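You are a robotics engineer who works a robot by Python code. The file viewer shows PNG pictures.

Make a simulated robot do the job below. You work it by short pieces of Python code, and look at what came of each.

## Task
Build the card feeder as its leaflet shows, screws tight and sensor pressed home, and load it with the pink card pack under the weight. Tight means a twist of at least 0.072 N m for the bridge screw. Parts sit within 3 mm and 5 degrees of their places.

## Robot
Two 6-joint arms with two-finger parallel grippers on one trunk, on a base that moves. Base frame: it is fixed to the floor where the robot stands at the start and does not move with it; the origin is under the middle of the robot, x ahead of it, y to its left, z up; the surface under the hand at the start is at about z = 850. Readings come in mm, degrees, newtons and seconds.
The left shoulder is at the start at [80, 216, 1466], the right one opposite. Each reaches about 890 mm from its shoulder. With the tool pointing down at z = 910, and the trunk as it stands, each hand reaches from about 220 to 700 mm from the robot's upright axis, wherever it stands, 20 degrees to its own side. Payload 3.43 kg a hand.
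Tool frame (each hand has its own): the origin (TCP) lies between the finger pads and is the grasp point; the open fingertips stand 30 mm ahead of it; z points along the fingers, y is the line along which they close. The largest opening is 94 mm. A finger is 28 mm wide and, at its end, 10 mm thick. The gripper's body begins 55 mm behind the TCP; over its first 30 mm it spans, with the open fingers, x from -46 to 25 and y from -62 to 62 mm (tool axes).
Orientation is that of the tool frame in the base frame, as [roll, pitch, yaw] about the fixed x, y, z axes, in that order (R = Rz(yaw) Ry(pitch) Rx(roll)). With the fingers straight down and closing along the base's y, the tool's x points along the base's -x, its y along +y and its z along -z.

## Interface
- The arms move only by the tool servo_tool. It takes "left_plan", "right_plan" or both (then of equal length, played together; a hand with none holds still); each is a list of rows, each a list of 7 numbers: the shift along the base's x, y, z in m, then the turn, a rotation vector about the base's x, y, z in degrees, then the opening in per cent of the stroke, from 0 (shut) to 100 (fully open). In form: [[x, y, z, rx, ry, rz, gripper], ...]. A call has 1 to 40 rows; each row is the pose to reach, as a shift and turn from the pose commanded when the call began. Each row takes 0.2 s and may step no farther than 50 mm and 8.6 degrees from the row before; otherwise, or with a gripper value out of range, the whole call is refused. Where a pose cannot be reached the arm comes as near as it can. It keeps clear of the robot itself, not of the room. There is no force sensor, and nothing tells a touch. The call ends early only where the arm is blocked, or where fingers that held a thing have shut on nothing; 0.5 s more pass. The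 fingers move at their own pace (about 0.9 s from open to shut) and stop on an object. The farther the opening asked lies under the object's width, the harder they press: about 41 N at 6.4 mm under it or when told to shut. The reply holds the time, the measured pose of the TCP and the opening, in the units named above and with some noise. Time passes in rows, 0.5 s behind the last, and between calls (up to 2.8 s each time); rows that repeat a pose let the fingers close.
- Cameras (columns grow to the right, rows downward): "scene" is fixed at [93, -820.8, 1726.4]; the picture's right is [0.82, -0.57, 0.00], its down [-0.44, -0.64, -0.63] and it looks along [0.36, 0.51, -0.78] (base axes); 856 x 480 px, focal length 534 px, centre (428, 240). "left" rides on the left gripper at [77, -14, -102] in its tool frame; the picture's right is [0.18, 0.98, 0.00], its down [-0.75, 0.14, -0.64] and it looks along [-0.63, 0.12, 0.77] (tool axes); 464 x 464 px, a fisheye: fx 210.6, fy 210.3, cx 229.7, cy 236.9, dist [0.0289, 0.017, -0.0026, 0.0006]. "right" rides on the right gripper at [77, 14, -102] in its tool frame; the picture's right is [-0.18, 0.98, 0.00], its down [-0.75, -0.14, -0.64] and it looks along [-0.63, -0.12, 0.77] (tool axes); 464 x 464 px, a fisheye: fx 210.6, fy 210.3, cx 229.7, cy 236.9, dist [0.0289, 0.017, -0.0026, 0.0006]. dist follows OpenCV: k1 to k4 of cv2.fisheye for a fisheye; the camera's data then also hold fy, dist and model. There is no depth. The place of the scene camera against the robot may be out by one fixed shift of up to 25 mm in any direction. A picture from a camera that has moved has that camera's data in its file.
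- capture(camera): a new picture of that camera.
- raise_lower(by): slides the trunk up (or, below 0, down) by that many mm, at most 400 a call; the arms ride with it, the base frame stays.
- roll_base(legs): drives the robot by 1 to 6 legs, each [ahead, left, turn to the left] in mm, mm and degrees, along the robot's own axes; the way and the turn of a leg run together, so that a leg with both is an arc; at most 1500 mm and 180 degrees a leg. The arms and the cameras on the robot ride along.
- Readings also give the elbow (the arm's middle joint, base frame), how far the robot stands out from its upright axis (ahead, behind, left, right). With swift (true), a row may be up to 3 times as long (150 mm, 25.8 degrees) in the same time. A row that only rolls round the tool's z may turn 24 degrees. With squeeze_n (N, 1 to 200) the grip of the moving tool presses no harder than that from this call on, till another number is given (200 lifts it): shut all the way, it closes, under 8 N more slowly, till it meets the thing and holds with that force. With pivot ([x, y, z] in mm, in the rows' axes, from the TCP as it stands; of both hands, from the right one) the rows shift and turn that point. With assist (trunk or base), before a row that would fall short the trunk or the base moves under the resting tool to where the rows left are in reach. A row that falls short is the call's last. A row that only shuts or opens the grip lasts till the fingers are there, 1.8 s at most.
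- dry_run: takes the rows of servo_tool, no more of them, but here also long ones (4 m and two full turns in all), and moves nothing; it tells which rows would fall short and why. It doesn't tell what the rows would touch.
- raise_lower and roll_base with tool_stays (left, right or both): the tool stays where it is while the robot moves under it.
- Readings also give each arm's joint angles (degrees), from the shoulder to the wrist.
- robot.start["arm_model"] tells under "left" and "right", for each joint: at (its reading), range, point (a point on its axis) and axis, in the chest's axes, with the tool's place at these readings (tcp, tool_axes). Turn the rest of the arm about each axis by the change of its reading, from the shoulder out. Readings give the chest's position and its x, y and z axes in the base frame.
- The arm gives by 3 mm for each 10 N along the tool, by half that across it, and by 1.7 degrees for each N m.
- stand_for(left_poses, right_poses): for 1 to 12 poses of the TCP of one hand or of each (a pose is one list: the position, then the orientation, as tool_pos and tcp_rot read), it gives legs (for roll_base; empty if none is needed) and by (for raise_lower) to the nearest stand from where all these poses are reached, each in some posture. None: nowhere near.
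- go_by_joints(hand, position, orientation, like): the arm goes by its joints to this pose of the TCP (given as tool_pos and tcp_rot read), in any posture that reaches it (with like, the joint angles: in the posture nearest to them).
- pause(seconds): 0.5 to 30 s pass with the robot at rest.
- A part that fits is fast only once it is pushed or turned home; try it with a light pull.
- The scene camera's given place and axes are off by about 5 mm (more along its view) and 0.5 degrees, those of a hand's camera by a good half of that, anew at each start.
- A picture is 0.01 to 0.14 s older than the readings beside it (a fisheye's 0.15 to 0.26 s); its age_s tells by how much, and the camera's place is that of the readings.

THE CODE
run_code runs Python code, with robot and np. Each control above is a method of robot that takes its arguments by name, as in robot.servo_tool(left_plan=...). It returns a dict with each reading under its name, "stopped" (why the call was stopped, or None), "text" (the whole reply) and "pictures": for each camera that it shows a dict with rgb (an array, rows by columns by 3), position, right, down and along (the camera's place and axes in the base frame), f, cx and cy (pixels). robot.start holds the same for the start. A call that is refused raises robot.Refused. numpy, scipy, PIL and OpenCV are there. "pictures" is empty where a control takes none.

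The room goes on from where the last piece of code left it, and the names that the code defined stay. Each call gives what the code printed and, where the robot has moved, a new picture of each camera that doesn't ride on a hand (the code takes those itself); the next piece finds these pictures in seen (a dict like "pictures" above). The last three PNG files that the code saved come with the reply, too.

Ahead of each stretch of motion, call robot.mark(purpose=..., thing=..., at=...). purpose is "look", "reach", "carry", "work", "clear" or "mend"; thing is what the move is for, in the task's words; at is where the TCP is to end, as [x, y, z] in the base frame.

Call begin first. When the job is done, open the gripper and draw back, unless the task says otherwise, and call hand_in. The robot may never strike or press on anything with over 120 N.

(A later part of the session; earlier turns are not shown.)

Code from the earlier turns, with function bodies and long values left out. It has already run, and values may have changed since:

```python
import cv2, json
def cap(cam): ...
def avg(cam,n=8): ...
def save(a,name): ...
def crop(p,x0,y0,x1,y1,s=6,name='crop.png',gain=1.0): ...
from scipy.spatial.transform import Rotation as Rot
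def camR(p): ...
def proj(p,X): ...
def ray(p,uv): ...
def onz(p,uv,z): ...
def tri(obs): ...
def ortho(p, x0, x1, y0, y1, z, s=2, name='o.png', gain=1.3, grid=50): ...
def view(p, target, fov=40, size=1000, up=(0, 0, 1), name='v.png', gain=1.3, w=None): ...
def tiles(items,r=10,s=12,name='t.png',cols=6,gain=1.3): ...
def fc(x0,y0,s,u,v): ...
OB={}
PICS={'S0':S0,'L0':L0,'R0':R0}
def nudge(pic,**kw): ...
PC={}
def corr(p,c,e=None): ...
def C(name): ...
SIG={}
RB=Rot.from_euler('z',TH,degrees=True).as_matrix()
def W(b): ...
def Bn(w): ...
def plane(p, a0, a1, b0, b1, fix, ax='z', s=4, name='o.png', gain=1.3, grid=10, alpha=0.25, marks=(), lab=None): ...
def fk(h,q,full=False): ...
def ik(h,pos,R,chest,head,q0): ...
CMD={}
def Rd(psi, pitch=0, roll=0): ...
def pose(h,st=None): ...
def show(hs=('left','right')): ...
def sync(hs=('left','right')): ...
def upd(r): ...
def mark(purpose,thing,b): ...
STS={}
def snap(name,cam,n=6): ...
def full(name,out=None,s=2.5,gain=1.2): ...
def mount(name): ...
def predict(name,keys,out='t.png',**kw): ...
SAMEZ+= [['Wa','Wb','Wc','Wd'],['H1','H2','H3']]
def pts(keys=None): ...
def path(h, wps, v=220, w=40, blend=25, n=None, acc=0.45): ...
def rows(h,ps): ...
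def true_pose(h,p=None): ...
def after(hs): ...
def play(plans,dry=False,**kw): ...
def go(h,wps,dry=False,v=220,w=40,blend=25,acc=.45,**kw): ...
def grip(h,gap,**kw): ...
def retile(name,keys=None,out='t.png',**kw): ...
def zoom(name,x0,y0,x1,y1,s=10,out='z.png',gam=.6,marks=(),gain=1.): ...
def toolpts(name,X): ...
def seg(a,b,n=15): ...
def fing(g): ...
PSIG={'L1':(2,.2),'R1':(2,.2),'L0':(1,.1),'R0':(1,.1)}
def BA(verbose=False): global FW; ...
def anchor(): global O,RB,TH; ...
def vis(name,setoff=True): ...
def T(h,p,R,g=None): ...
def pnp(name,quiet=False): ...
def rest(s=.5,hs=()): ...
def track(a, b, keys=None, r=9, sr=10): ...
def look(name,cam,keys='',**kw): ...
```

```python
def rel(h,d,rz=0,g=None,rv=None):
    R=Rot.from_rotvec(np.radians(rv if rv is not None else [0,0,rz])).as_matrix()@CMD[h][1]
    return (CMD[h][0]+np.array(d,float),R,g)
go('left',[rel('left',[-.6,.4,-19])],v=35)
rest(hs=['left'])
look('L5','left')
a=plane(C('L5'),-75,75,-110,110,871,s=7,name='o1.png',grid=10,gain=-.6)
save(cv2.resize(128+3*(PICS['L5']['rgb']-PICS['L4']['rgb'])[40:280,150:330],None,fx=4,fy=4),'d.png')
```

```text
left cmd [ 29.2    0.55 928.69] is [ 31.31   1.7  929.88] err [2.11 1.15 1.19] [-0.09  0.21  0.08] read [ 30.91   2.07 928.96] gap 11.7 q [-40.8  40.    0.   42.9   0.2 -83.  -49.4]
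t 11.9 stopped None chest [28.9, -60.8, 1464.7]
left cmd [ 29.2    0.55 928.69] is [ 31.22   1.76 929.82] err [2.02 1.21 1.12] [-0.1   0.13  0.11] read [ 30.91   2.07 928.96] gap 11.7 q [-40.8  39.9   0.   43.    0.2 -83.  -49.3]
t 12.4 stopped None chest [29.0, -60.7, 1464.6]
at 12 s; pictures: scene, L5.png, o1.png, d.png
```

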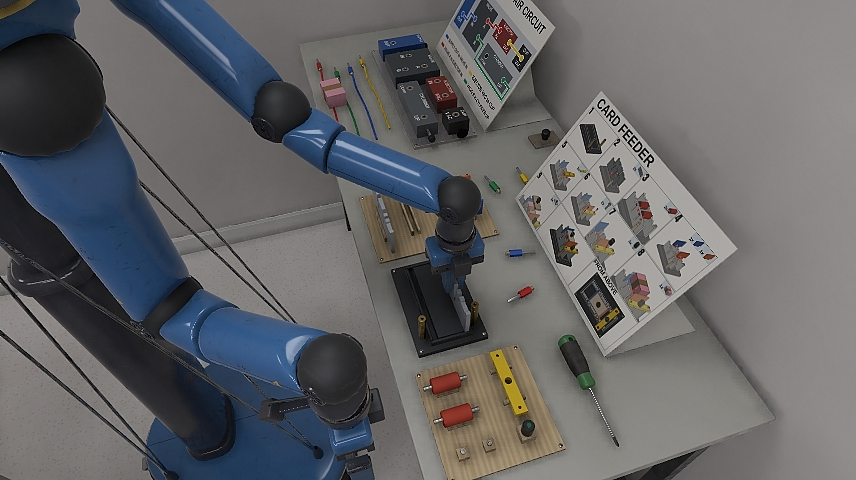

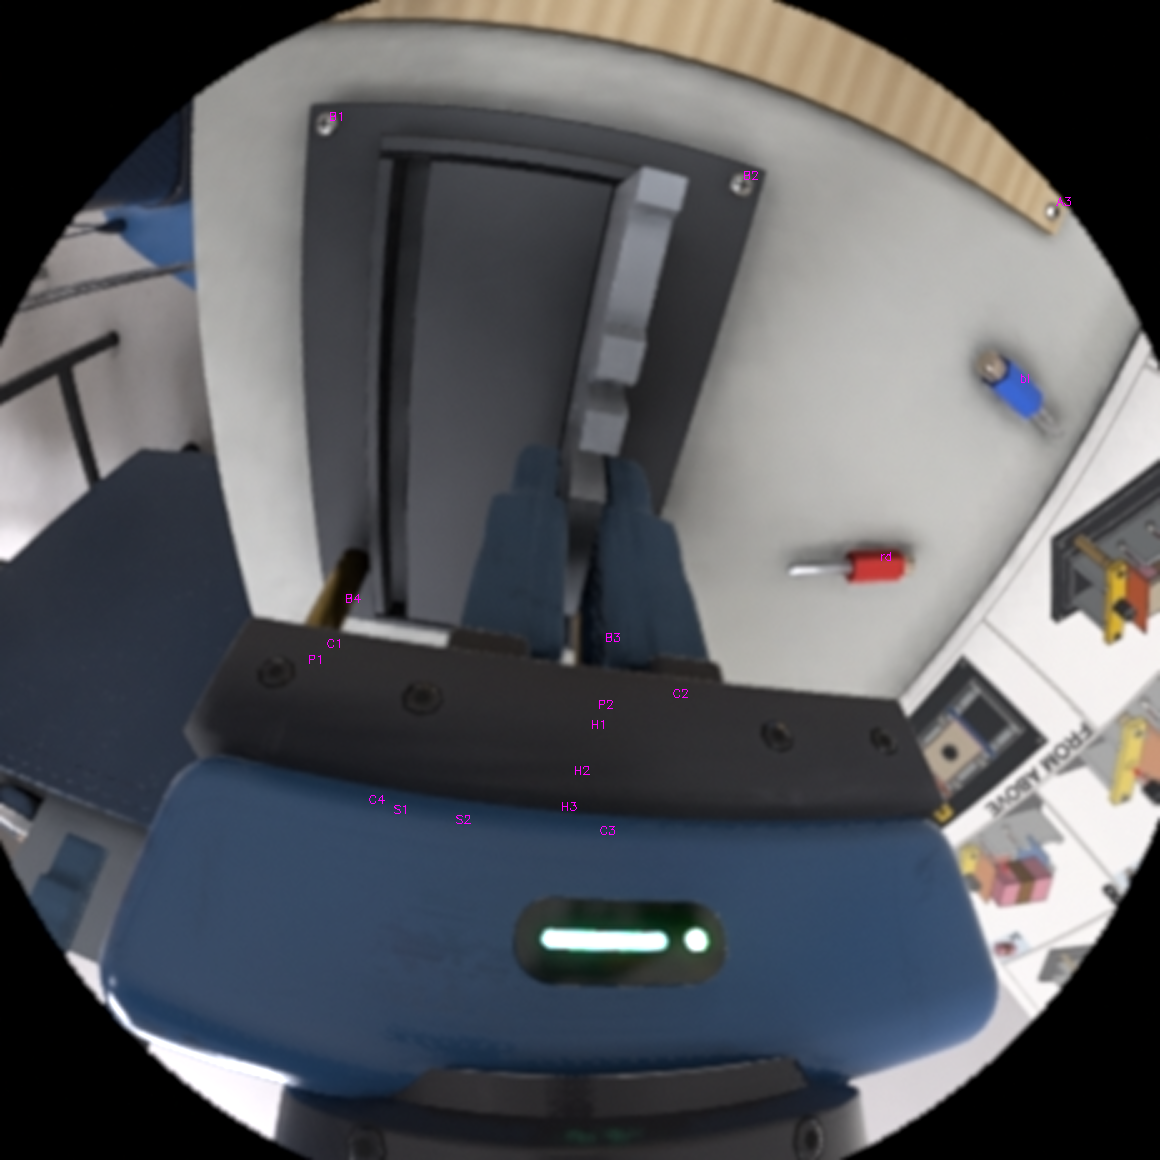

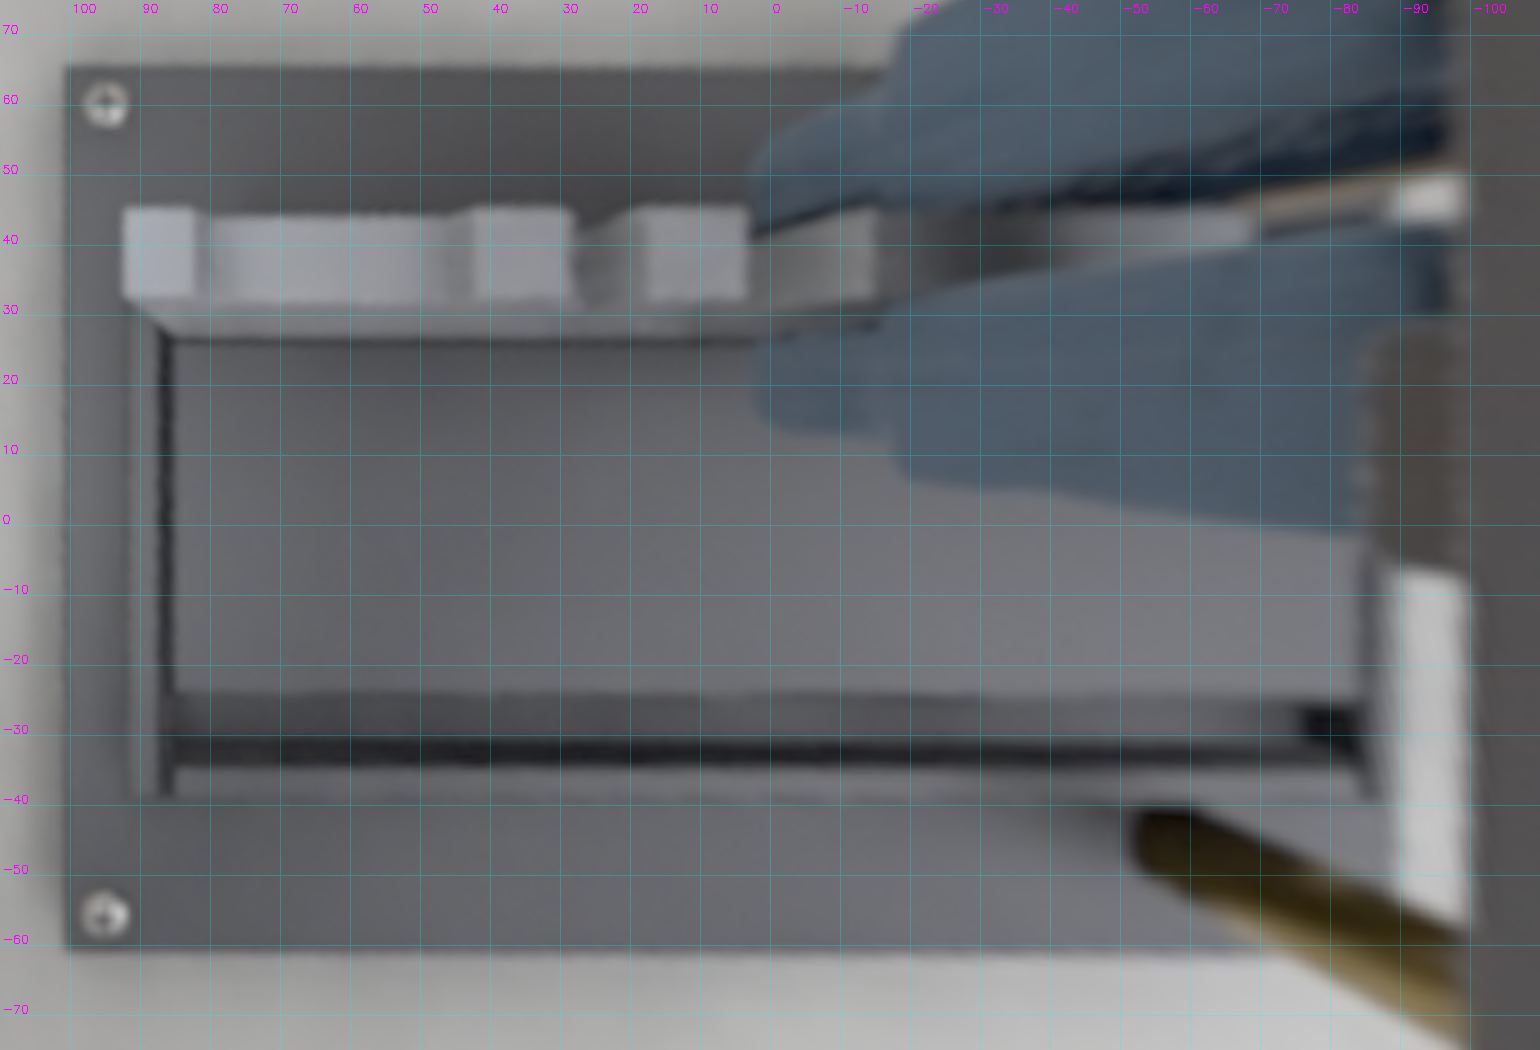

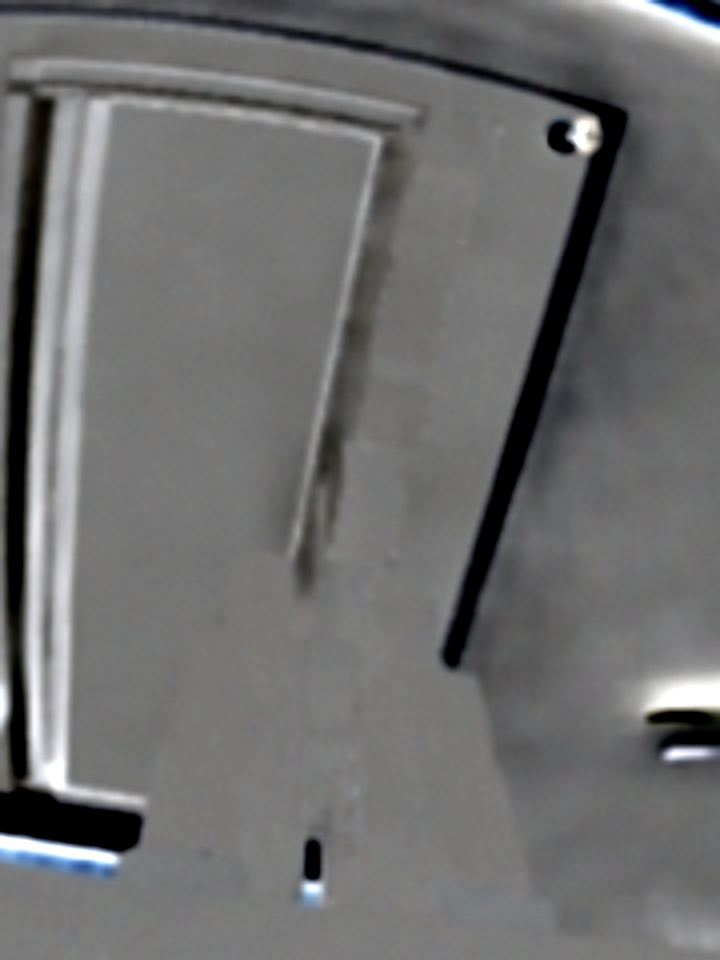

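```python
CMD['left']=(CMD['left'][0]+[.7,.7,-.6],Rot.from_rotvec(np.radians([0,.15,.2])).as_matrix()@CMD['left'][1])
mark('clear','side wall',[30,0,975])
grip('left',30)
mark('reach','side wall',[-49.7,231,924.5])
go('left',[([30.5,1,978],None,None),([-49.7,231,978],Rd(90),None),([-49.7,231,924.5],None,None)],v=200,blend=15)
rest(hs=['left'])
look('L6','left','Wa Wb We A2',cols=4,r=15,s=10)
snap('S6','scene'); crop(PICS['S6'],370,200,520,370,6,'c1.png',1.4)
```

```text
left cmd [ 29.9    1.25 928.09] is [ 29.66   1.55 928.71] err [-0.23  0.3   0.62] [-0.09 -0.09 -0.01] read [ 30.09   0.66 927.66] gap 29.4 q [-40.8  39.9   0.   42.7   0.2 -82.7 -49.3]
t 13.3 stopped None chest [29.0, -60.8, 1464.6]
left cmd [-49.7 231.  924.5] is [-49.78 230.11 924.61] err [-0.08 -0.89  0.11] [ 0.12 -0.13 -0.05] read [-49.25 231.48 923.86] gap 29.4 q [ -22.2    3.9    0.    96.9   -0.2 -100.8  -67.9]
t 16.0 stopped None chest [29.0, -60.7, 1464.6]
left cmd [-49.7 231.  924.5] is [-49.44 230.09 924.65] err [ 0.26 -0.91  0.15] [ 0.12 -0.14 -0.04] read [-48.97 231.26 923.96] gap 29.4 q [ -22.2    3.9    0.    96.9   -0.2 -100.8  -67.9]
t 16.5 stopped None chest [29.2, -61.0, 1464.6]
at 16 s; pictures: scene, L6.png, t_L6.png, c1.png
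```

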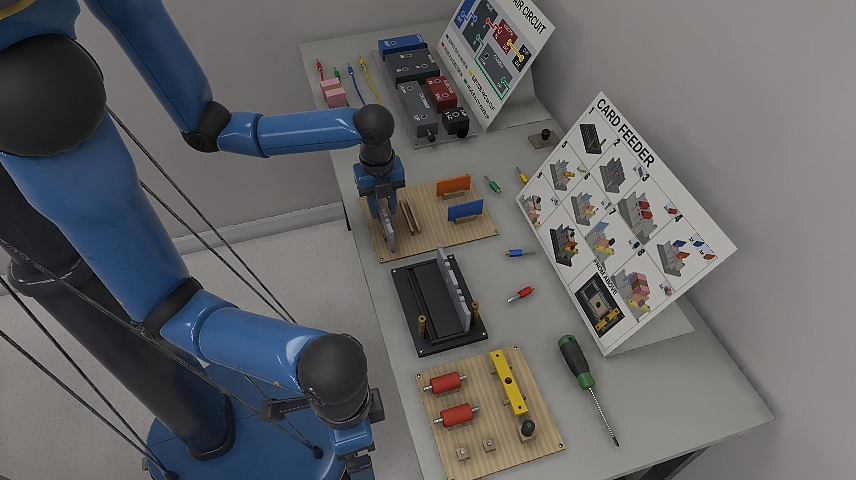

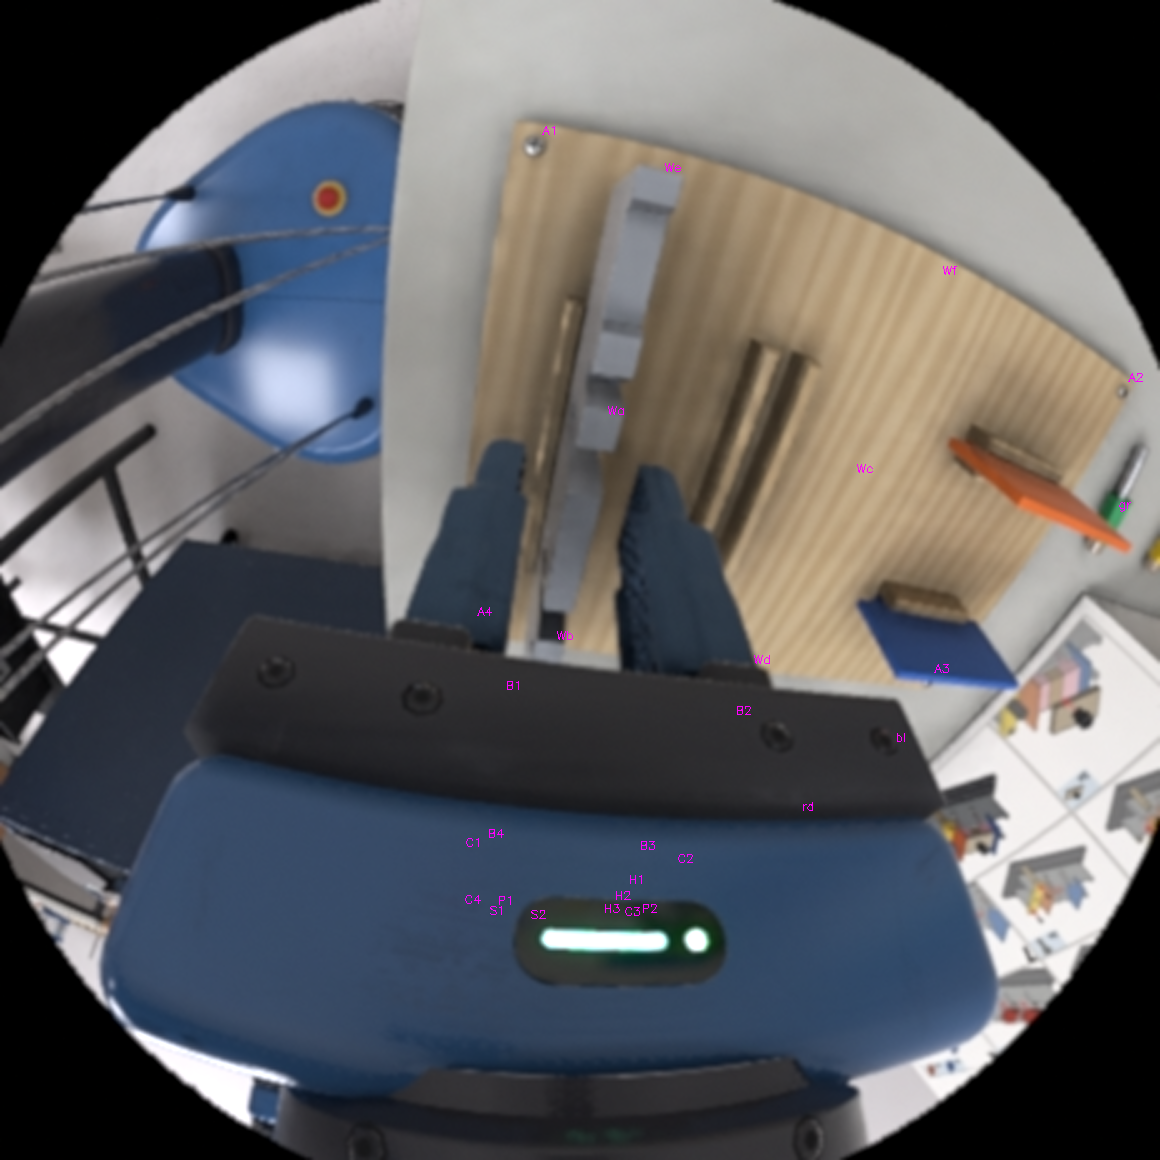

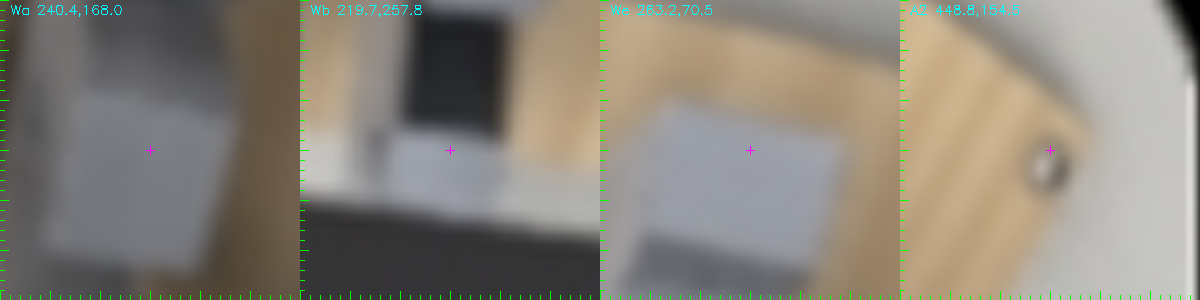

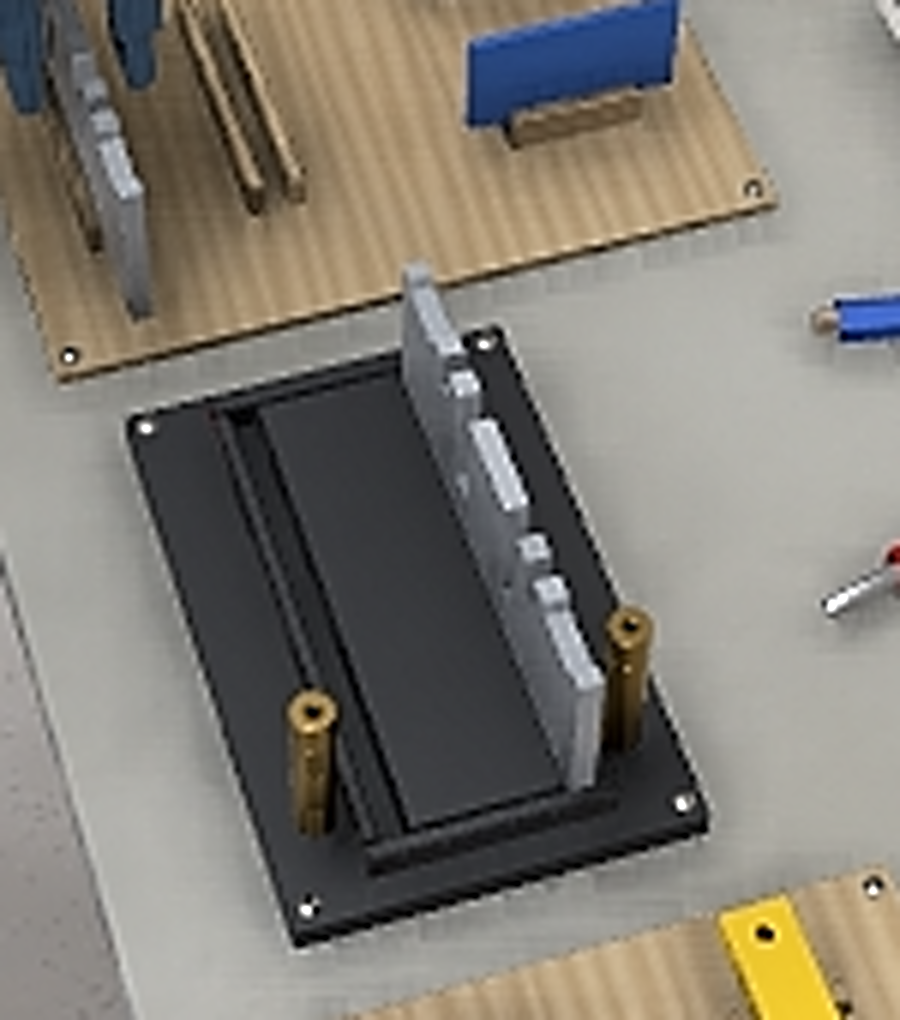

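```python
nudge('L6',Wa=(-1,3.2),Wb=None,We=(-.8,3.3),A2=(-.2,1.7))
OB['L6']['A1']=fc(0,0,2.5,534,145)
grip('left',0)
mark('carry','side wall',[-30.3,0,930])
go('left',[([-49.7,231,968],None,None),([-30.3,0,968],None,None),([-30.3,0,947],None,None)],v=180,blend=20)
rest(hs=['left'])
DS=(.6,.1)
def look(name,cam,keys='',fl=True,**kw):
    snap(name,cam); PSIG[name]=DS; PC[name]=np.zeros(6); STS[name]['cmd']=(W(CMD[cam][0]),RB@CMD[cam][1])
    if fl: full(name)
    if keys: predict(name,keys.split(),'t_'+name+'.png',**kw)
for k in ['L0','R0','R1','L3c','L4','L5','L6']: PSIG[k]=DS
look('L7','left','B1 B2 rd bl',cols=4)
predict('L5',['B1','B2','A3'],'t.png')
tiles([(n+k,C(n),OB[n][k]) for n in ['L7','L5'] for k in OB[n]]+[('L6A1',C('L6'),OB['L6']['A1'])],cols=4,name='t_L7.png')
```

```text
left cmd [-49.7 231.  924.5] is [-50.2  232.89 925.05] err [-0.5   1.89  0.55] [ 0.13 -0.02 -0.03] read [-49.91 231.9  925.56] gap 11.7 q [ -22.2    3.8    0.    97.    -0.2 -100.8  -67.9]
t 17.2 stopped None chest [29.1, -60.8, 1464.6]
left cmd [-30.3   0.  947. ] is [-29.63   0.5  948.02] err [0.67 0.5  1.02] [ 0.07 -0.14 -0.07] read [-31.52  -1.14 947.56] gap 11.7 q [-45.4  29.    0.   65.1  -0.2 -94.1 -44.7]
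t 19.8 stopped None chest [29.4, -60.5, 1464.6]
left cmd [-30.3   0.  947. ] is [-29.72   0.25 948.15] err [0.58 0.25 1.15] [ 0.1  -0.13 -0.08] read [-31.55  -1.36 947.66] gap 11.7 q [-45.4  29.    0.   65.1  -0.2 -94.2 -44.7]
t 20.3 stopped None chest [29.3, -60.9, 1464.6]
at 20 s; pictures: scene, L7.png, t.png, t_L7.png
```

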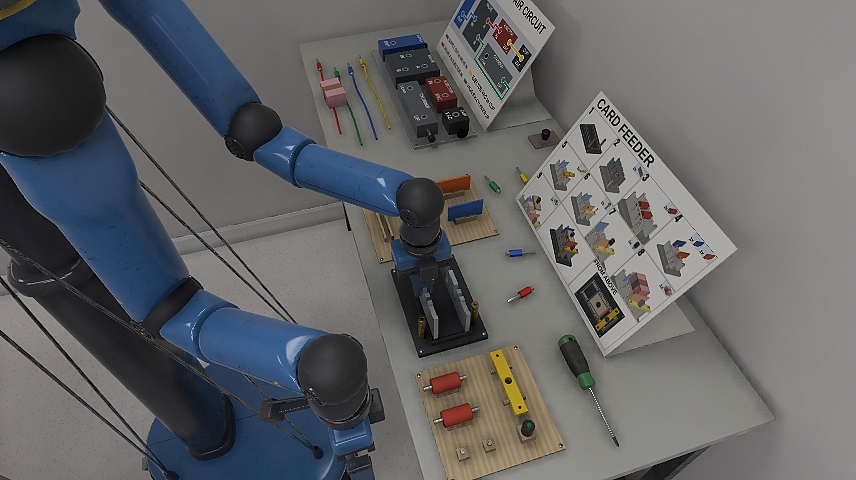

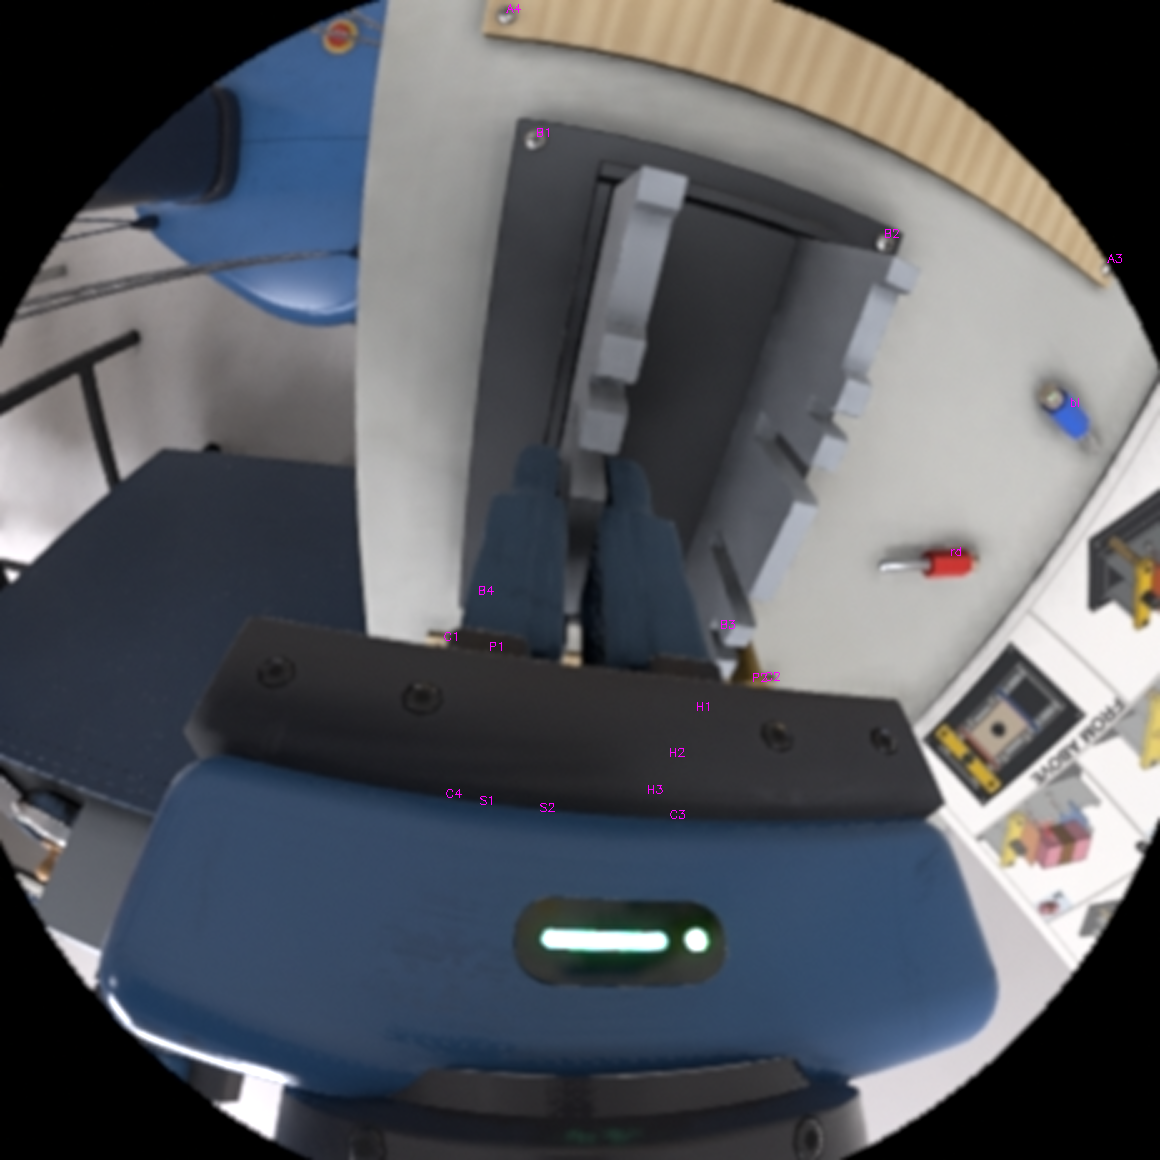

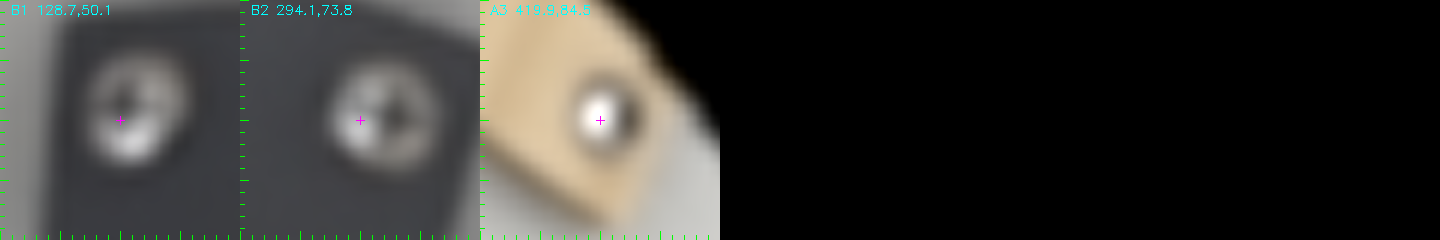

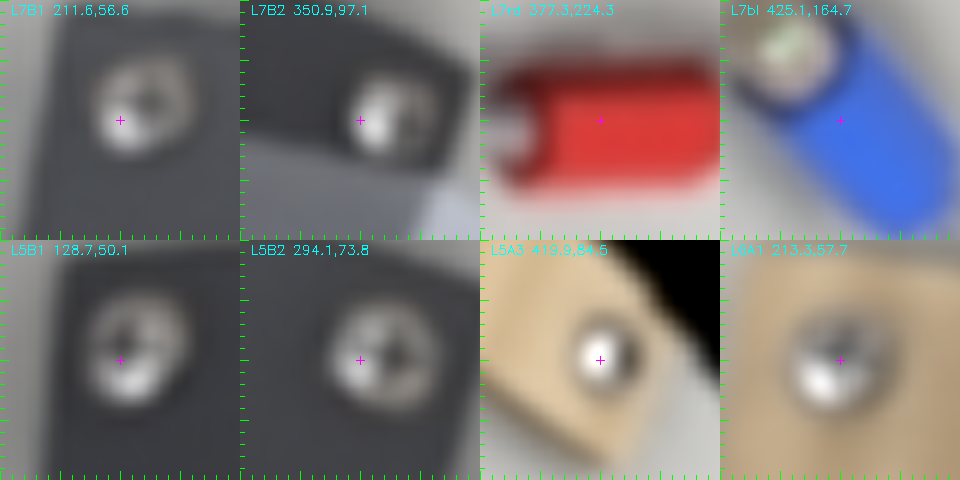

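```python
nudge('L7',B1=(2.1,-1.3),B2=(2.6,-.2),rd=None,bl=None); nudge('L5',B1=(1.3,-1),B2=(1.8,-.3),A3=(.7,-.3)); nudge('L6',A1=(.3,0))
OB['L7']['A4']=fc(0,0,2.5,506,14)
SIG['B1']=SIG['B2']=.25
BA(); pts('B1 B2 B3 B4 P1 P2 Wa Wb')
for n in ['L3c','L4','L5','L6','L7']: _=vis(n,False)
a=plane(C('L7'),-55,-5,-40,110,872,s=10,name=None,grid=10,gain=-.6)
b=plane(C('L7'),-55,45,-40,110,945.3,s=10,name=None,grid=10,gain=-.6)[500:]
c=plane(C('L7'),10,50,-40,110,928,s=10,name=None,grid=10,gain=-.6)
save(np.vstack([a,b,c]),'o1.png')
save(cv2.resize(128+3*(PICS['L7']['rgb']-PICS['L4']['rgb'])[40:280,150:330],None,fx=4,fy=4),'d.png')
```

```text
cost 41.82127383528996 239 FW [ 0.89 -0.08 13.59 30.  ] [0.22 0.4  0.21 0.3 ]
scene [  8.98 -13.55  -9.86   0.9   -0.23   0.09] [2.65 2.47 2.15 0.13 0.14 0.11] 
left [ 1.02  3.18  4.91 -0.06 -0.06 -0.3 ] [0.28 0.58 0.81 0.12 0.1  0.09] [-5.3   2.03  1.72]
right [ 1.16  2.41  1.14 -0.17 -0.13  0.09] [0.36 0.64 0.76 0.16 0.11 0.1 ] [-2.75  0.67 -0.67]
B1 [-60.97  95.46 861.24]; B2 [ 61.24  95.31 861.24]; B3 [ 61.1  -95.42 861.25]; B4 [-60.56 -95.31 861.24]; P1 [-49.35 -65.61 922.8 ]; P2 [ 50.55 -65.35 922.8 ]; Wa [-49.59 263.38 922.86]; Wb [-49.57 197.58 922.83]; 
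L3c seen tcp [  7.83 231.04 924.86] psi 89.19 lean [-0.04  0.24] tip [  7.81 231.16 894.86] | vs reading [ 0.55 -0.49  0.62] [-0.06 -0.03  0.05]
L4 seen tcp [ 30.68   0.63 946.19] psi 90.02 lean [-0.21 -0.1 ] tip [ 30.57   0.58 916.19] | vs reading [-0.16  0.3  -0.38] [ 0.02 -0.02 -0.05]
L5 seen tcp [ 30.51   1.19 929.81] psi 89.96 lean [-0.19 -0.13] tip [ 30.41   1.12 899.81] | vs reading [-0.61 -0.4   0.25] [-0.02  0.01 -0.01]
L6 seen tcp [-49.07 230.89 924.34] psi 90.01 lean [0.11 0.16] tip [-49.01 230.97 894.34] | vs reading [ 0.6   1.1  -0.29] [0.04 0.01 0.04]
L7 seen tcp [-30.53  -0.55 947.48] psi 89.94 lean [0.06 0.04] tip [-30.5   -0.53 917.48] | vs reading [-0.8  -0.8  -0.67] [-0.06  0.07  0.02]
at 20 s; pictures: o1.png, d.png
```

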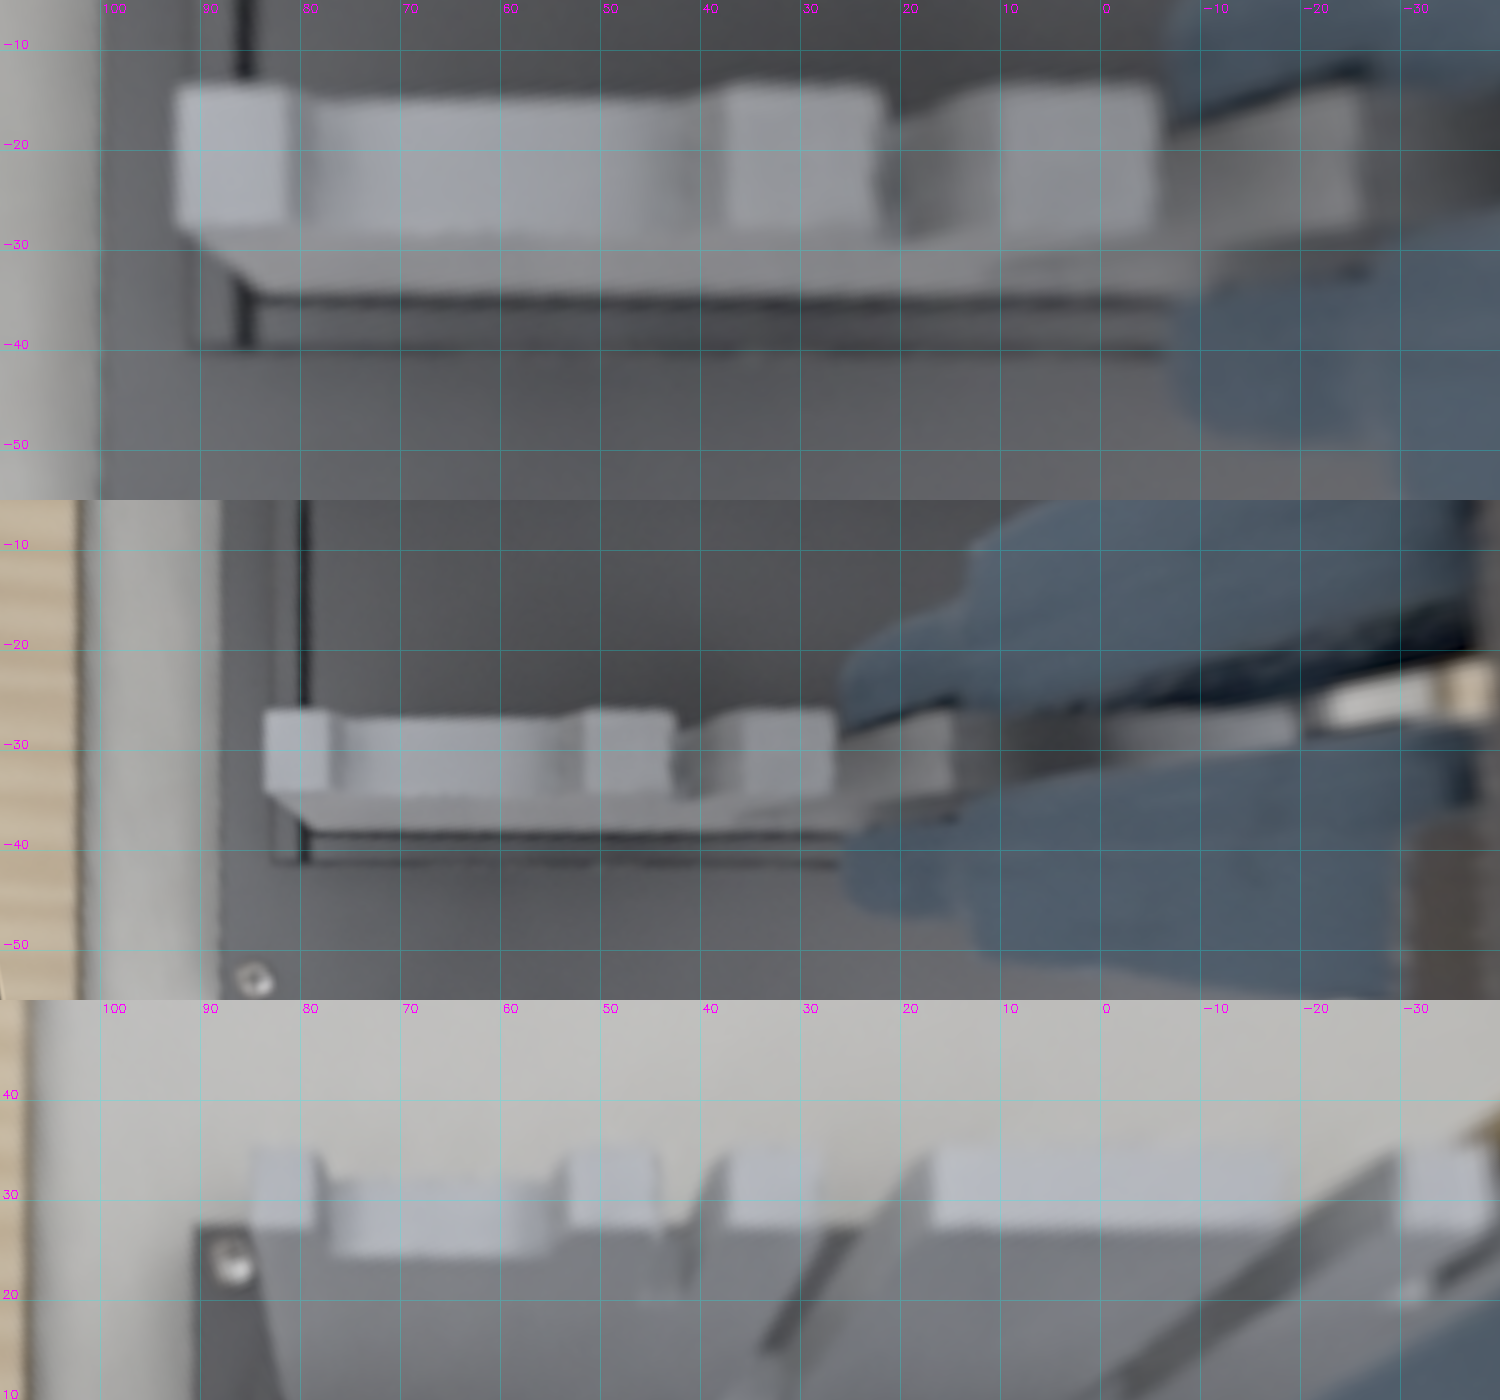

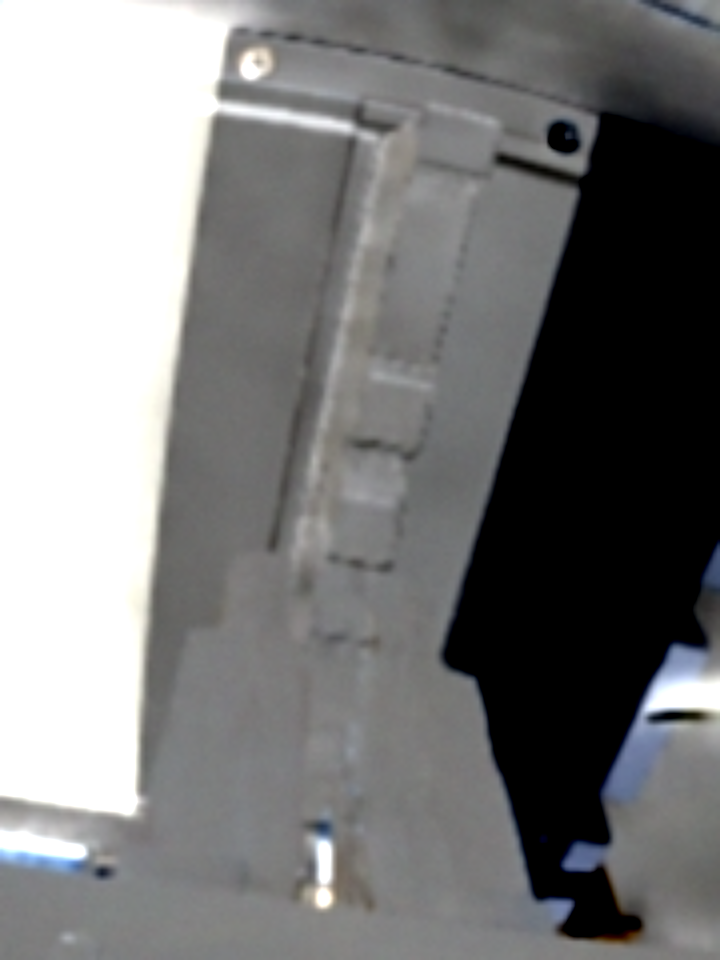

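```python
go('left',[rel('left',[.1,1.4,-3]),rel('left',[.1,1.4,-19])],v=35)
rest(hs=['left'])
look('L8','left',fl=False); track('L7','L8','B1 B2',r=6,sr=16); pnp('L8'); _=vis('L8',False)
a=plane(C('L8'),-55,50,-60,110,928,s=8,name='o1.png',grid=10,gain=-.6)
save(cv2.resize(128+3*(PICS['L8']['rgb']-PICS['L7']['rgb'])[40:280,150:330],None,fx=3,fy=3),'d.png')
a=plane(C('S1'),-90,10,-310,-140,873,s=8,name=None,grid=10)
b=plane(C('R0'),-90,10,-310,-140,873,s=8,name=None,grid=10); save(np.vstack([a,b]),'o2.png')
```

```text
left cmd [-30.2   1.4 928. ] is [-29.68   1.38 929.47] err [ 0.52 -0.02  1.47] [ 0.18 -0.15 -0.11] read [-30.68   1.53 929.96] gap 11.7 q [-45.2  29.3   0.   61.5  -0.2 -90.9 -44.9]
t 21.7 stopped None chest [29.7, -59.1, 1465.2]
left cmd [-30.2   1.4 928. ] is [-29.61   1.44 929.49] err [0.59 0.04 1.49] [ 0.18 -0.1  -0.11] read [-30.59   1.56 929.96] gap 11.7 q [-45.2  29.3   0.   61.5  -0.1 -91.  -44.9]
t 22.2 stopped None chest [29.9, -59.4, 1465.1]
B1(-0.1,0.0) B2(0.1,0.0)
L8 seen tcp [-30.02   1.03 929.88] psi 89.90 lean [0.09 0.15] tip [-29.97   1.11 899.88] | vs reading [-0.41 -0.41  0.38] [-0.02  0.02  0.01]
at 22 s; pictures: scene, o1.png, d.png, o2.png
```

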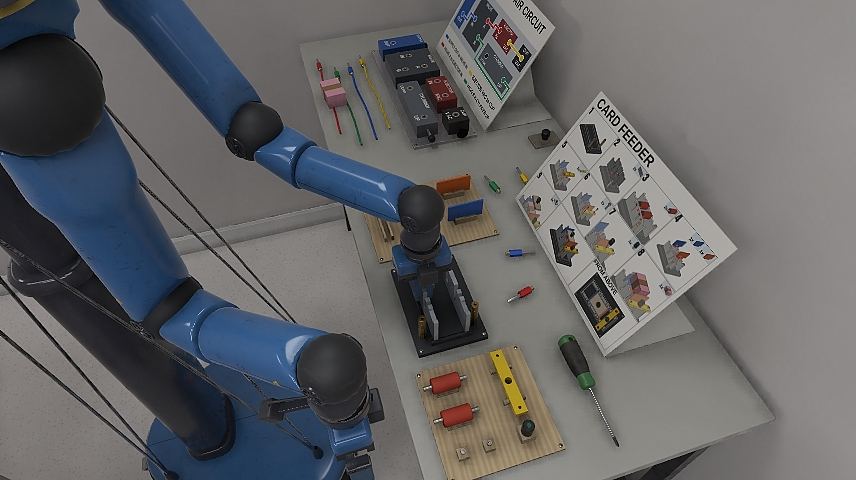

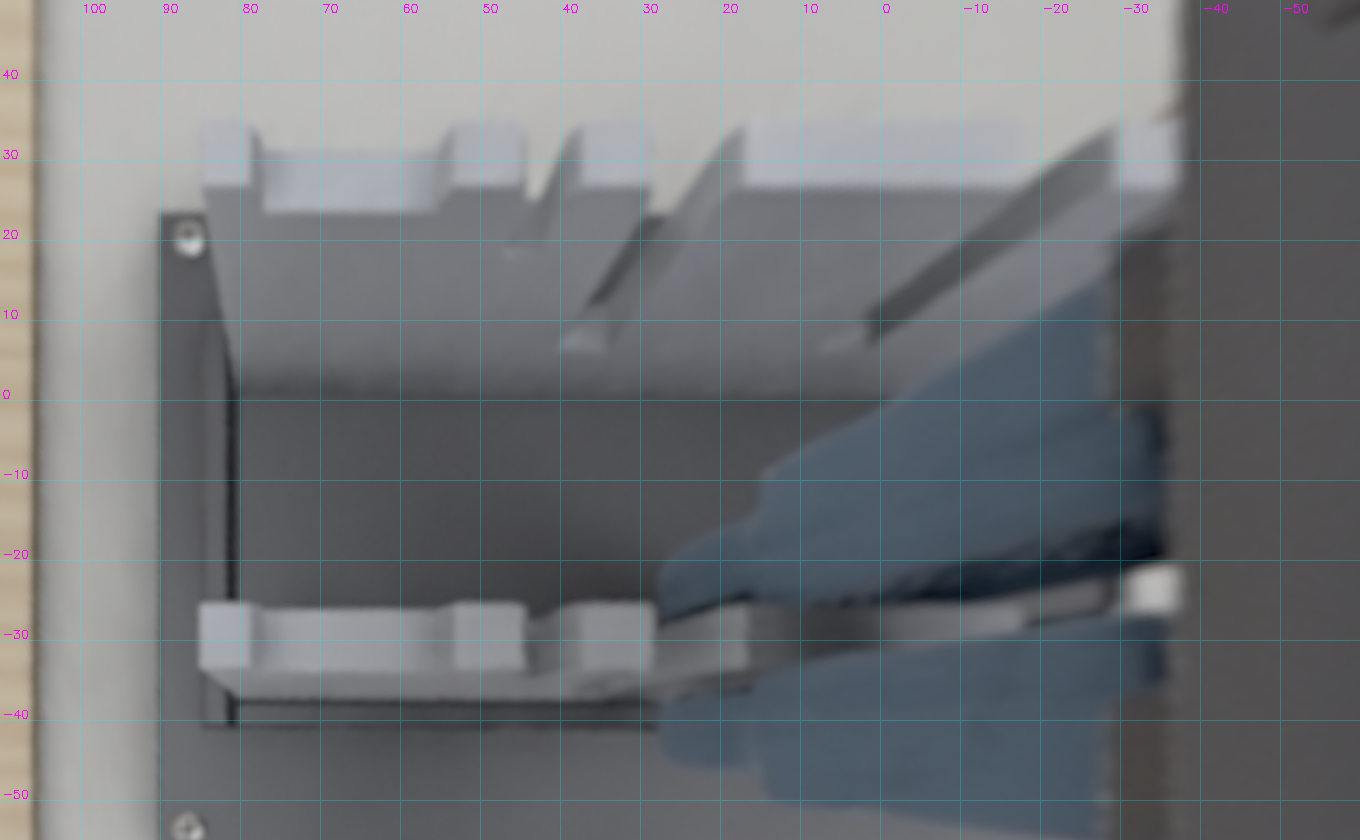

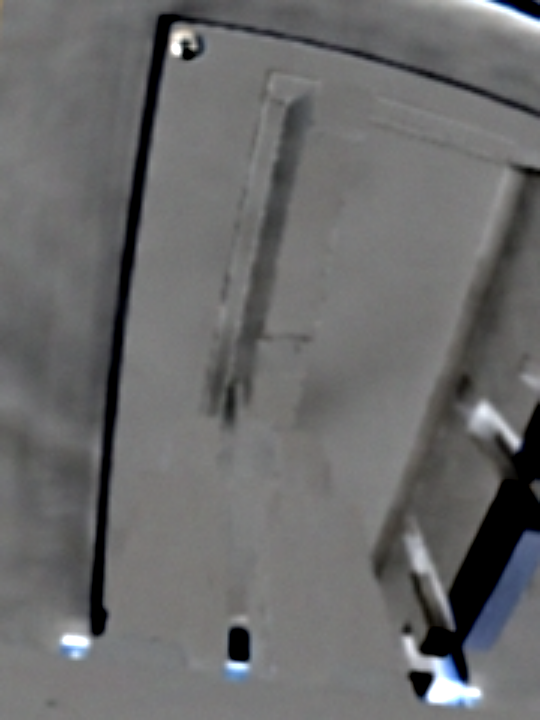

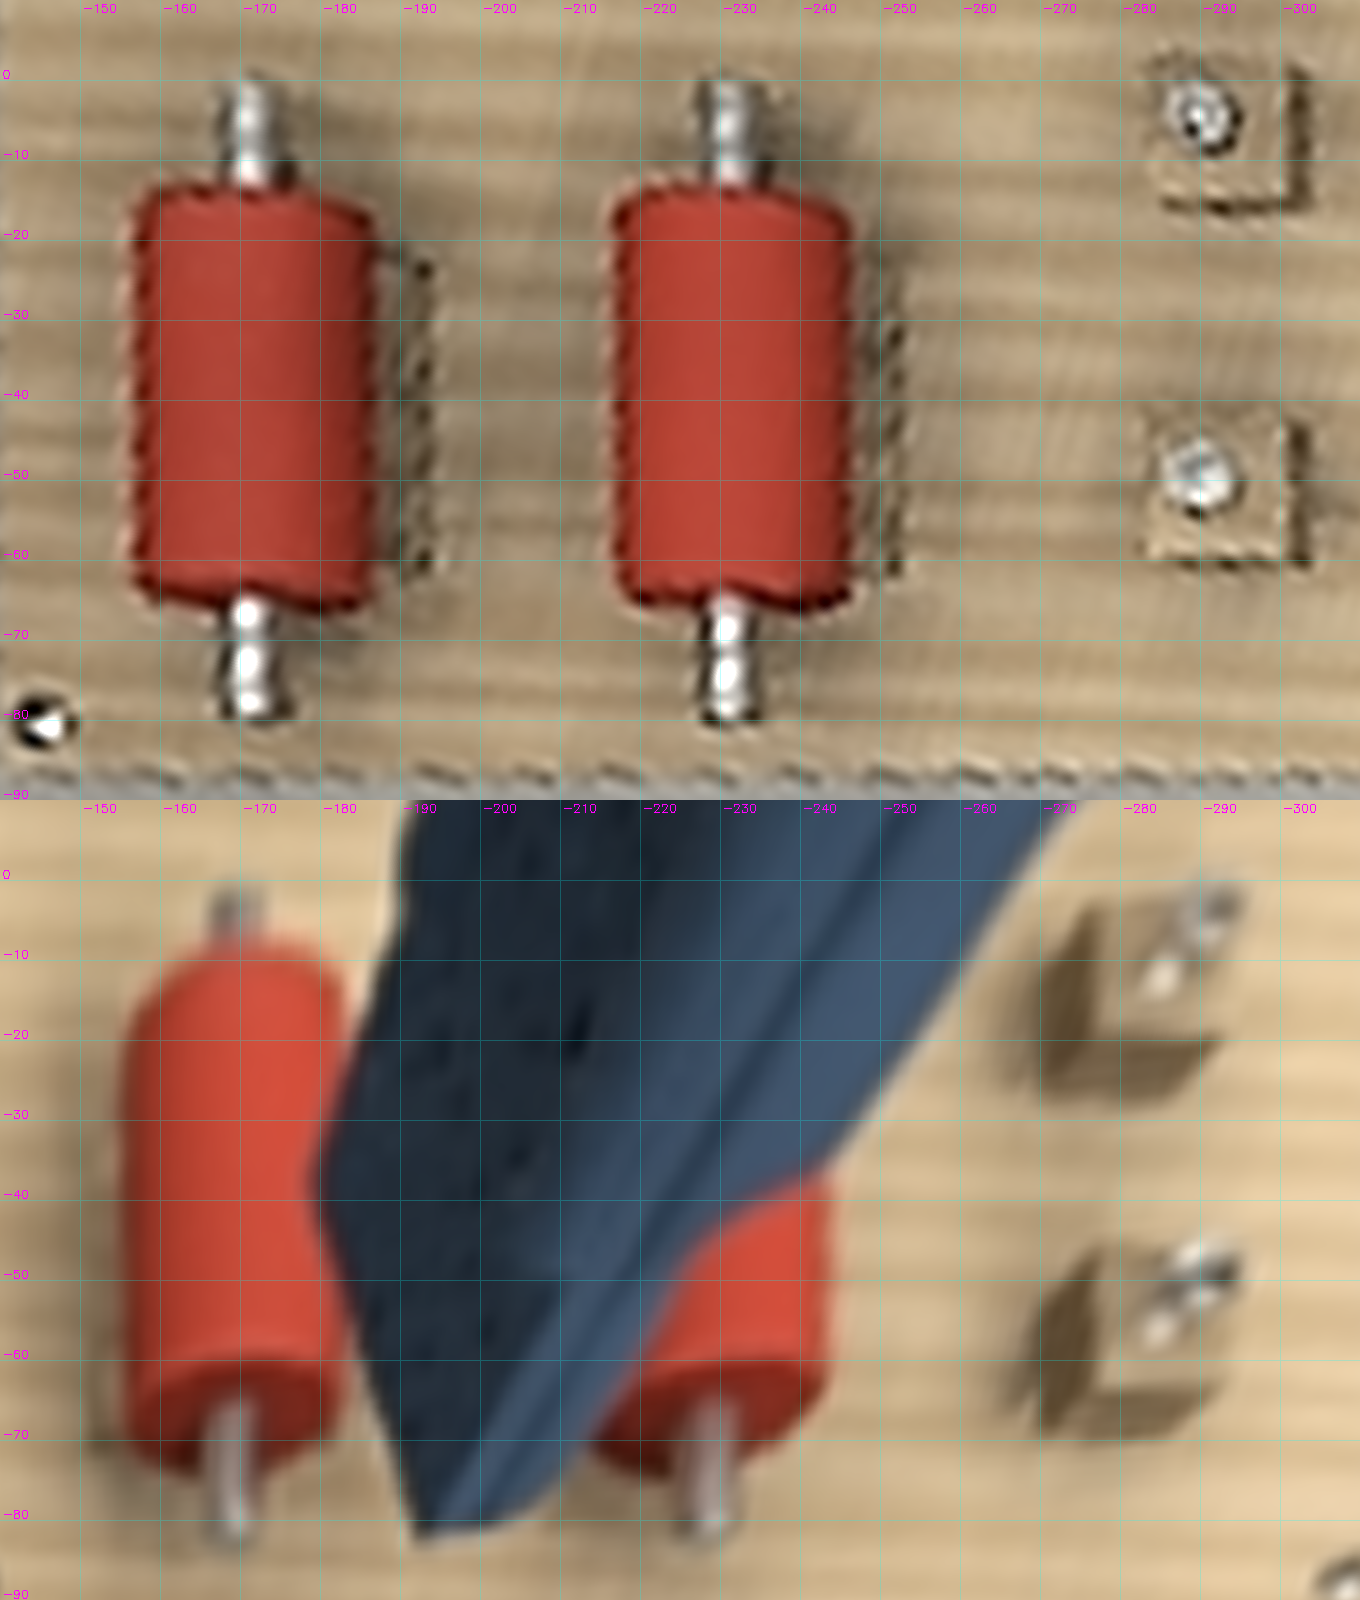

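```python
def both(wl,wr,v=220,w=40,blend=25,dry=False,**kw):
    n=max(len(path('left',wl,v,w,blend)),len(path('right',wr,v,w,blend)))
    return play({'left':path('left',wl,v,w,blend,n=n),'right':path('right',wr,v,w,blend,n=n)},dry,**kw)
wl=[([-30.2,1.4,980],None,None),([127,197,985],Rd(180),None)]
wr=[([-40.3,-169.3,960],Rd(180),42),([-40.3,-169.3,935],Rd(180),42)]
mark('clear','side wall',[-30,1,980])
grip('left',30)
both(wl,wr,dry=True)
mark('reach','roller',[-40.3,-169.3,895])
both(wl,wr,blend=15)
rest(hs=['left','right'])
look('R9','right','C1 C4 B4 B1 P1 S1 S2 A4',cols=4)
look('L9','left')
```

```text
left cmd [-30.2   1.4 928. ] is [-31.92   0.48 928.22] err [-1.72 -0.92  0.22] [ 0.15  0.   -0.06] read [-31.5    0.12 928.56] gap 29.5 q [-45.2  29.2   0.   61.4  -0.2 -90.7 -44.9]
t 23.3 stopped None chest [30.2, -59.6, 1465.1]
every row is in reach
left cmd [127. 197. 985.] is [125.   197.02 985.  ] err [-2.    0.02  0.  ] [-0.06  0.24 -0.02] read [126.41 197.09 985.06] gap 29.5 q [-18.6  35.    0.   61.6   0.1 -96.9  18.5]
right cmd [ -40.3 -169.3  935. ] is [ -41.42 -168.89  937.23] err [-1.12  0.41  2.23] [-0.23  0.06  0.24] read [ -40.91 -167.98  937.16] gap 42.2 q [  17.2    3.5    0.    99.5   -0.2 -103.   -17.2]
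t 26.8 stopped None chest [29.6, -60.6, 1465.7]
left cmd [127. 197. 985.] is [125.03 196.9  984.93] err [-1.97 -0.1  -0.07] [-0.04  0.22 -0.12] read [126.44 196.99 984.96] gap 29.5 q [-18.6  35.    0.   61.7   0.1 -96.9  18.4]
right cmd [ -40.3 -169.3  935. ] is [ -41.18 -168.81  936.84] err [-0.88  0.49  1.84] [-0.24  0.05  0.23] read [ -40.69 -168.01  936.76] gap 42.2 q [  17.2    3.5    0.    99.4   -0.2 -102.9  -17.2]
t 27.3 stopped None chest [29.8, -60.6, 1465.7]
at 27 s; pictures: scene, R9.png, t_R9.png, L9.png
```

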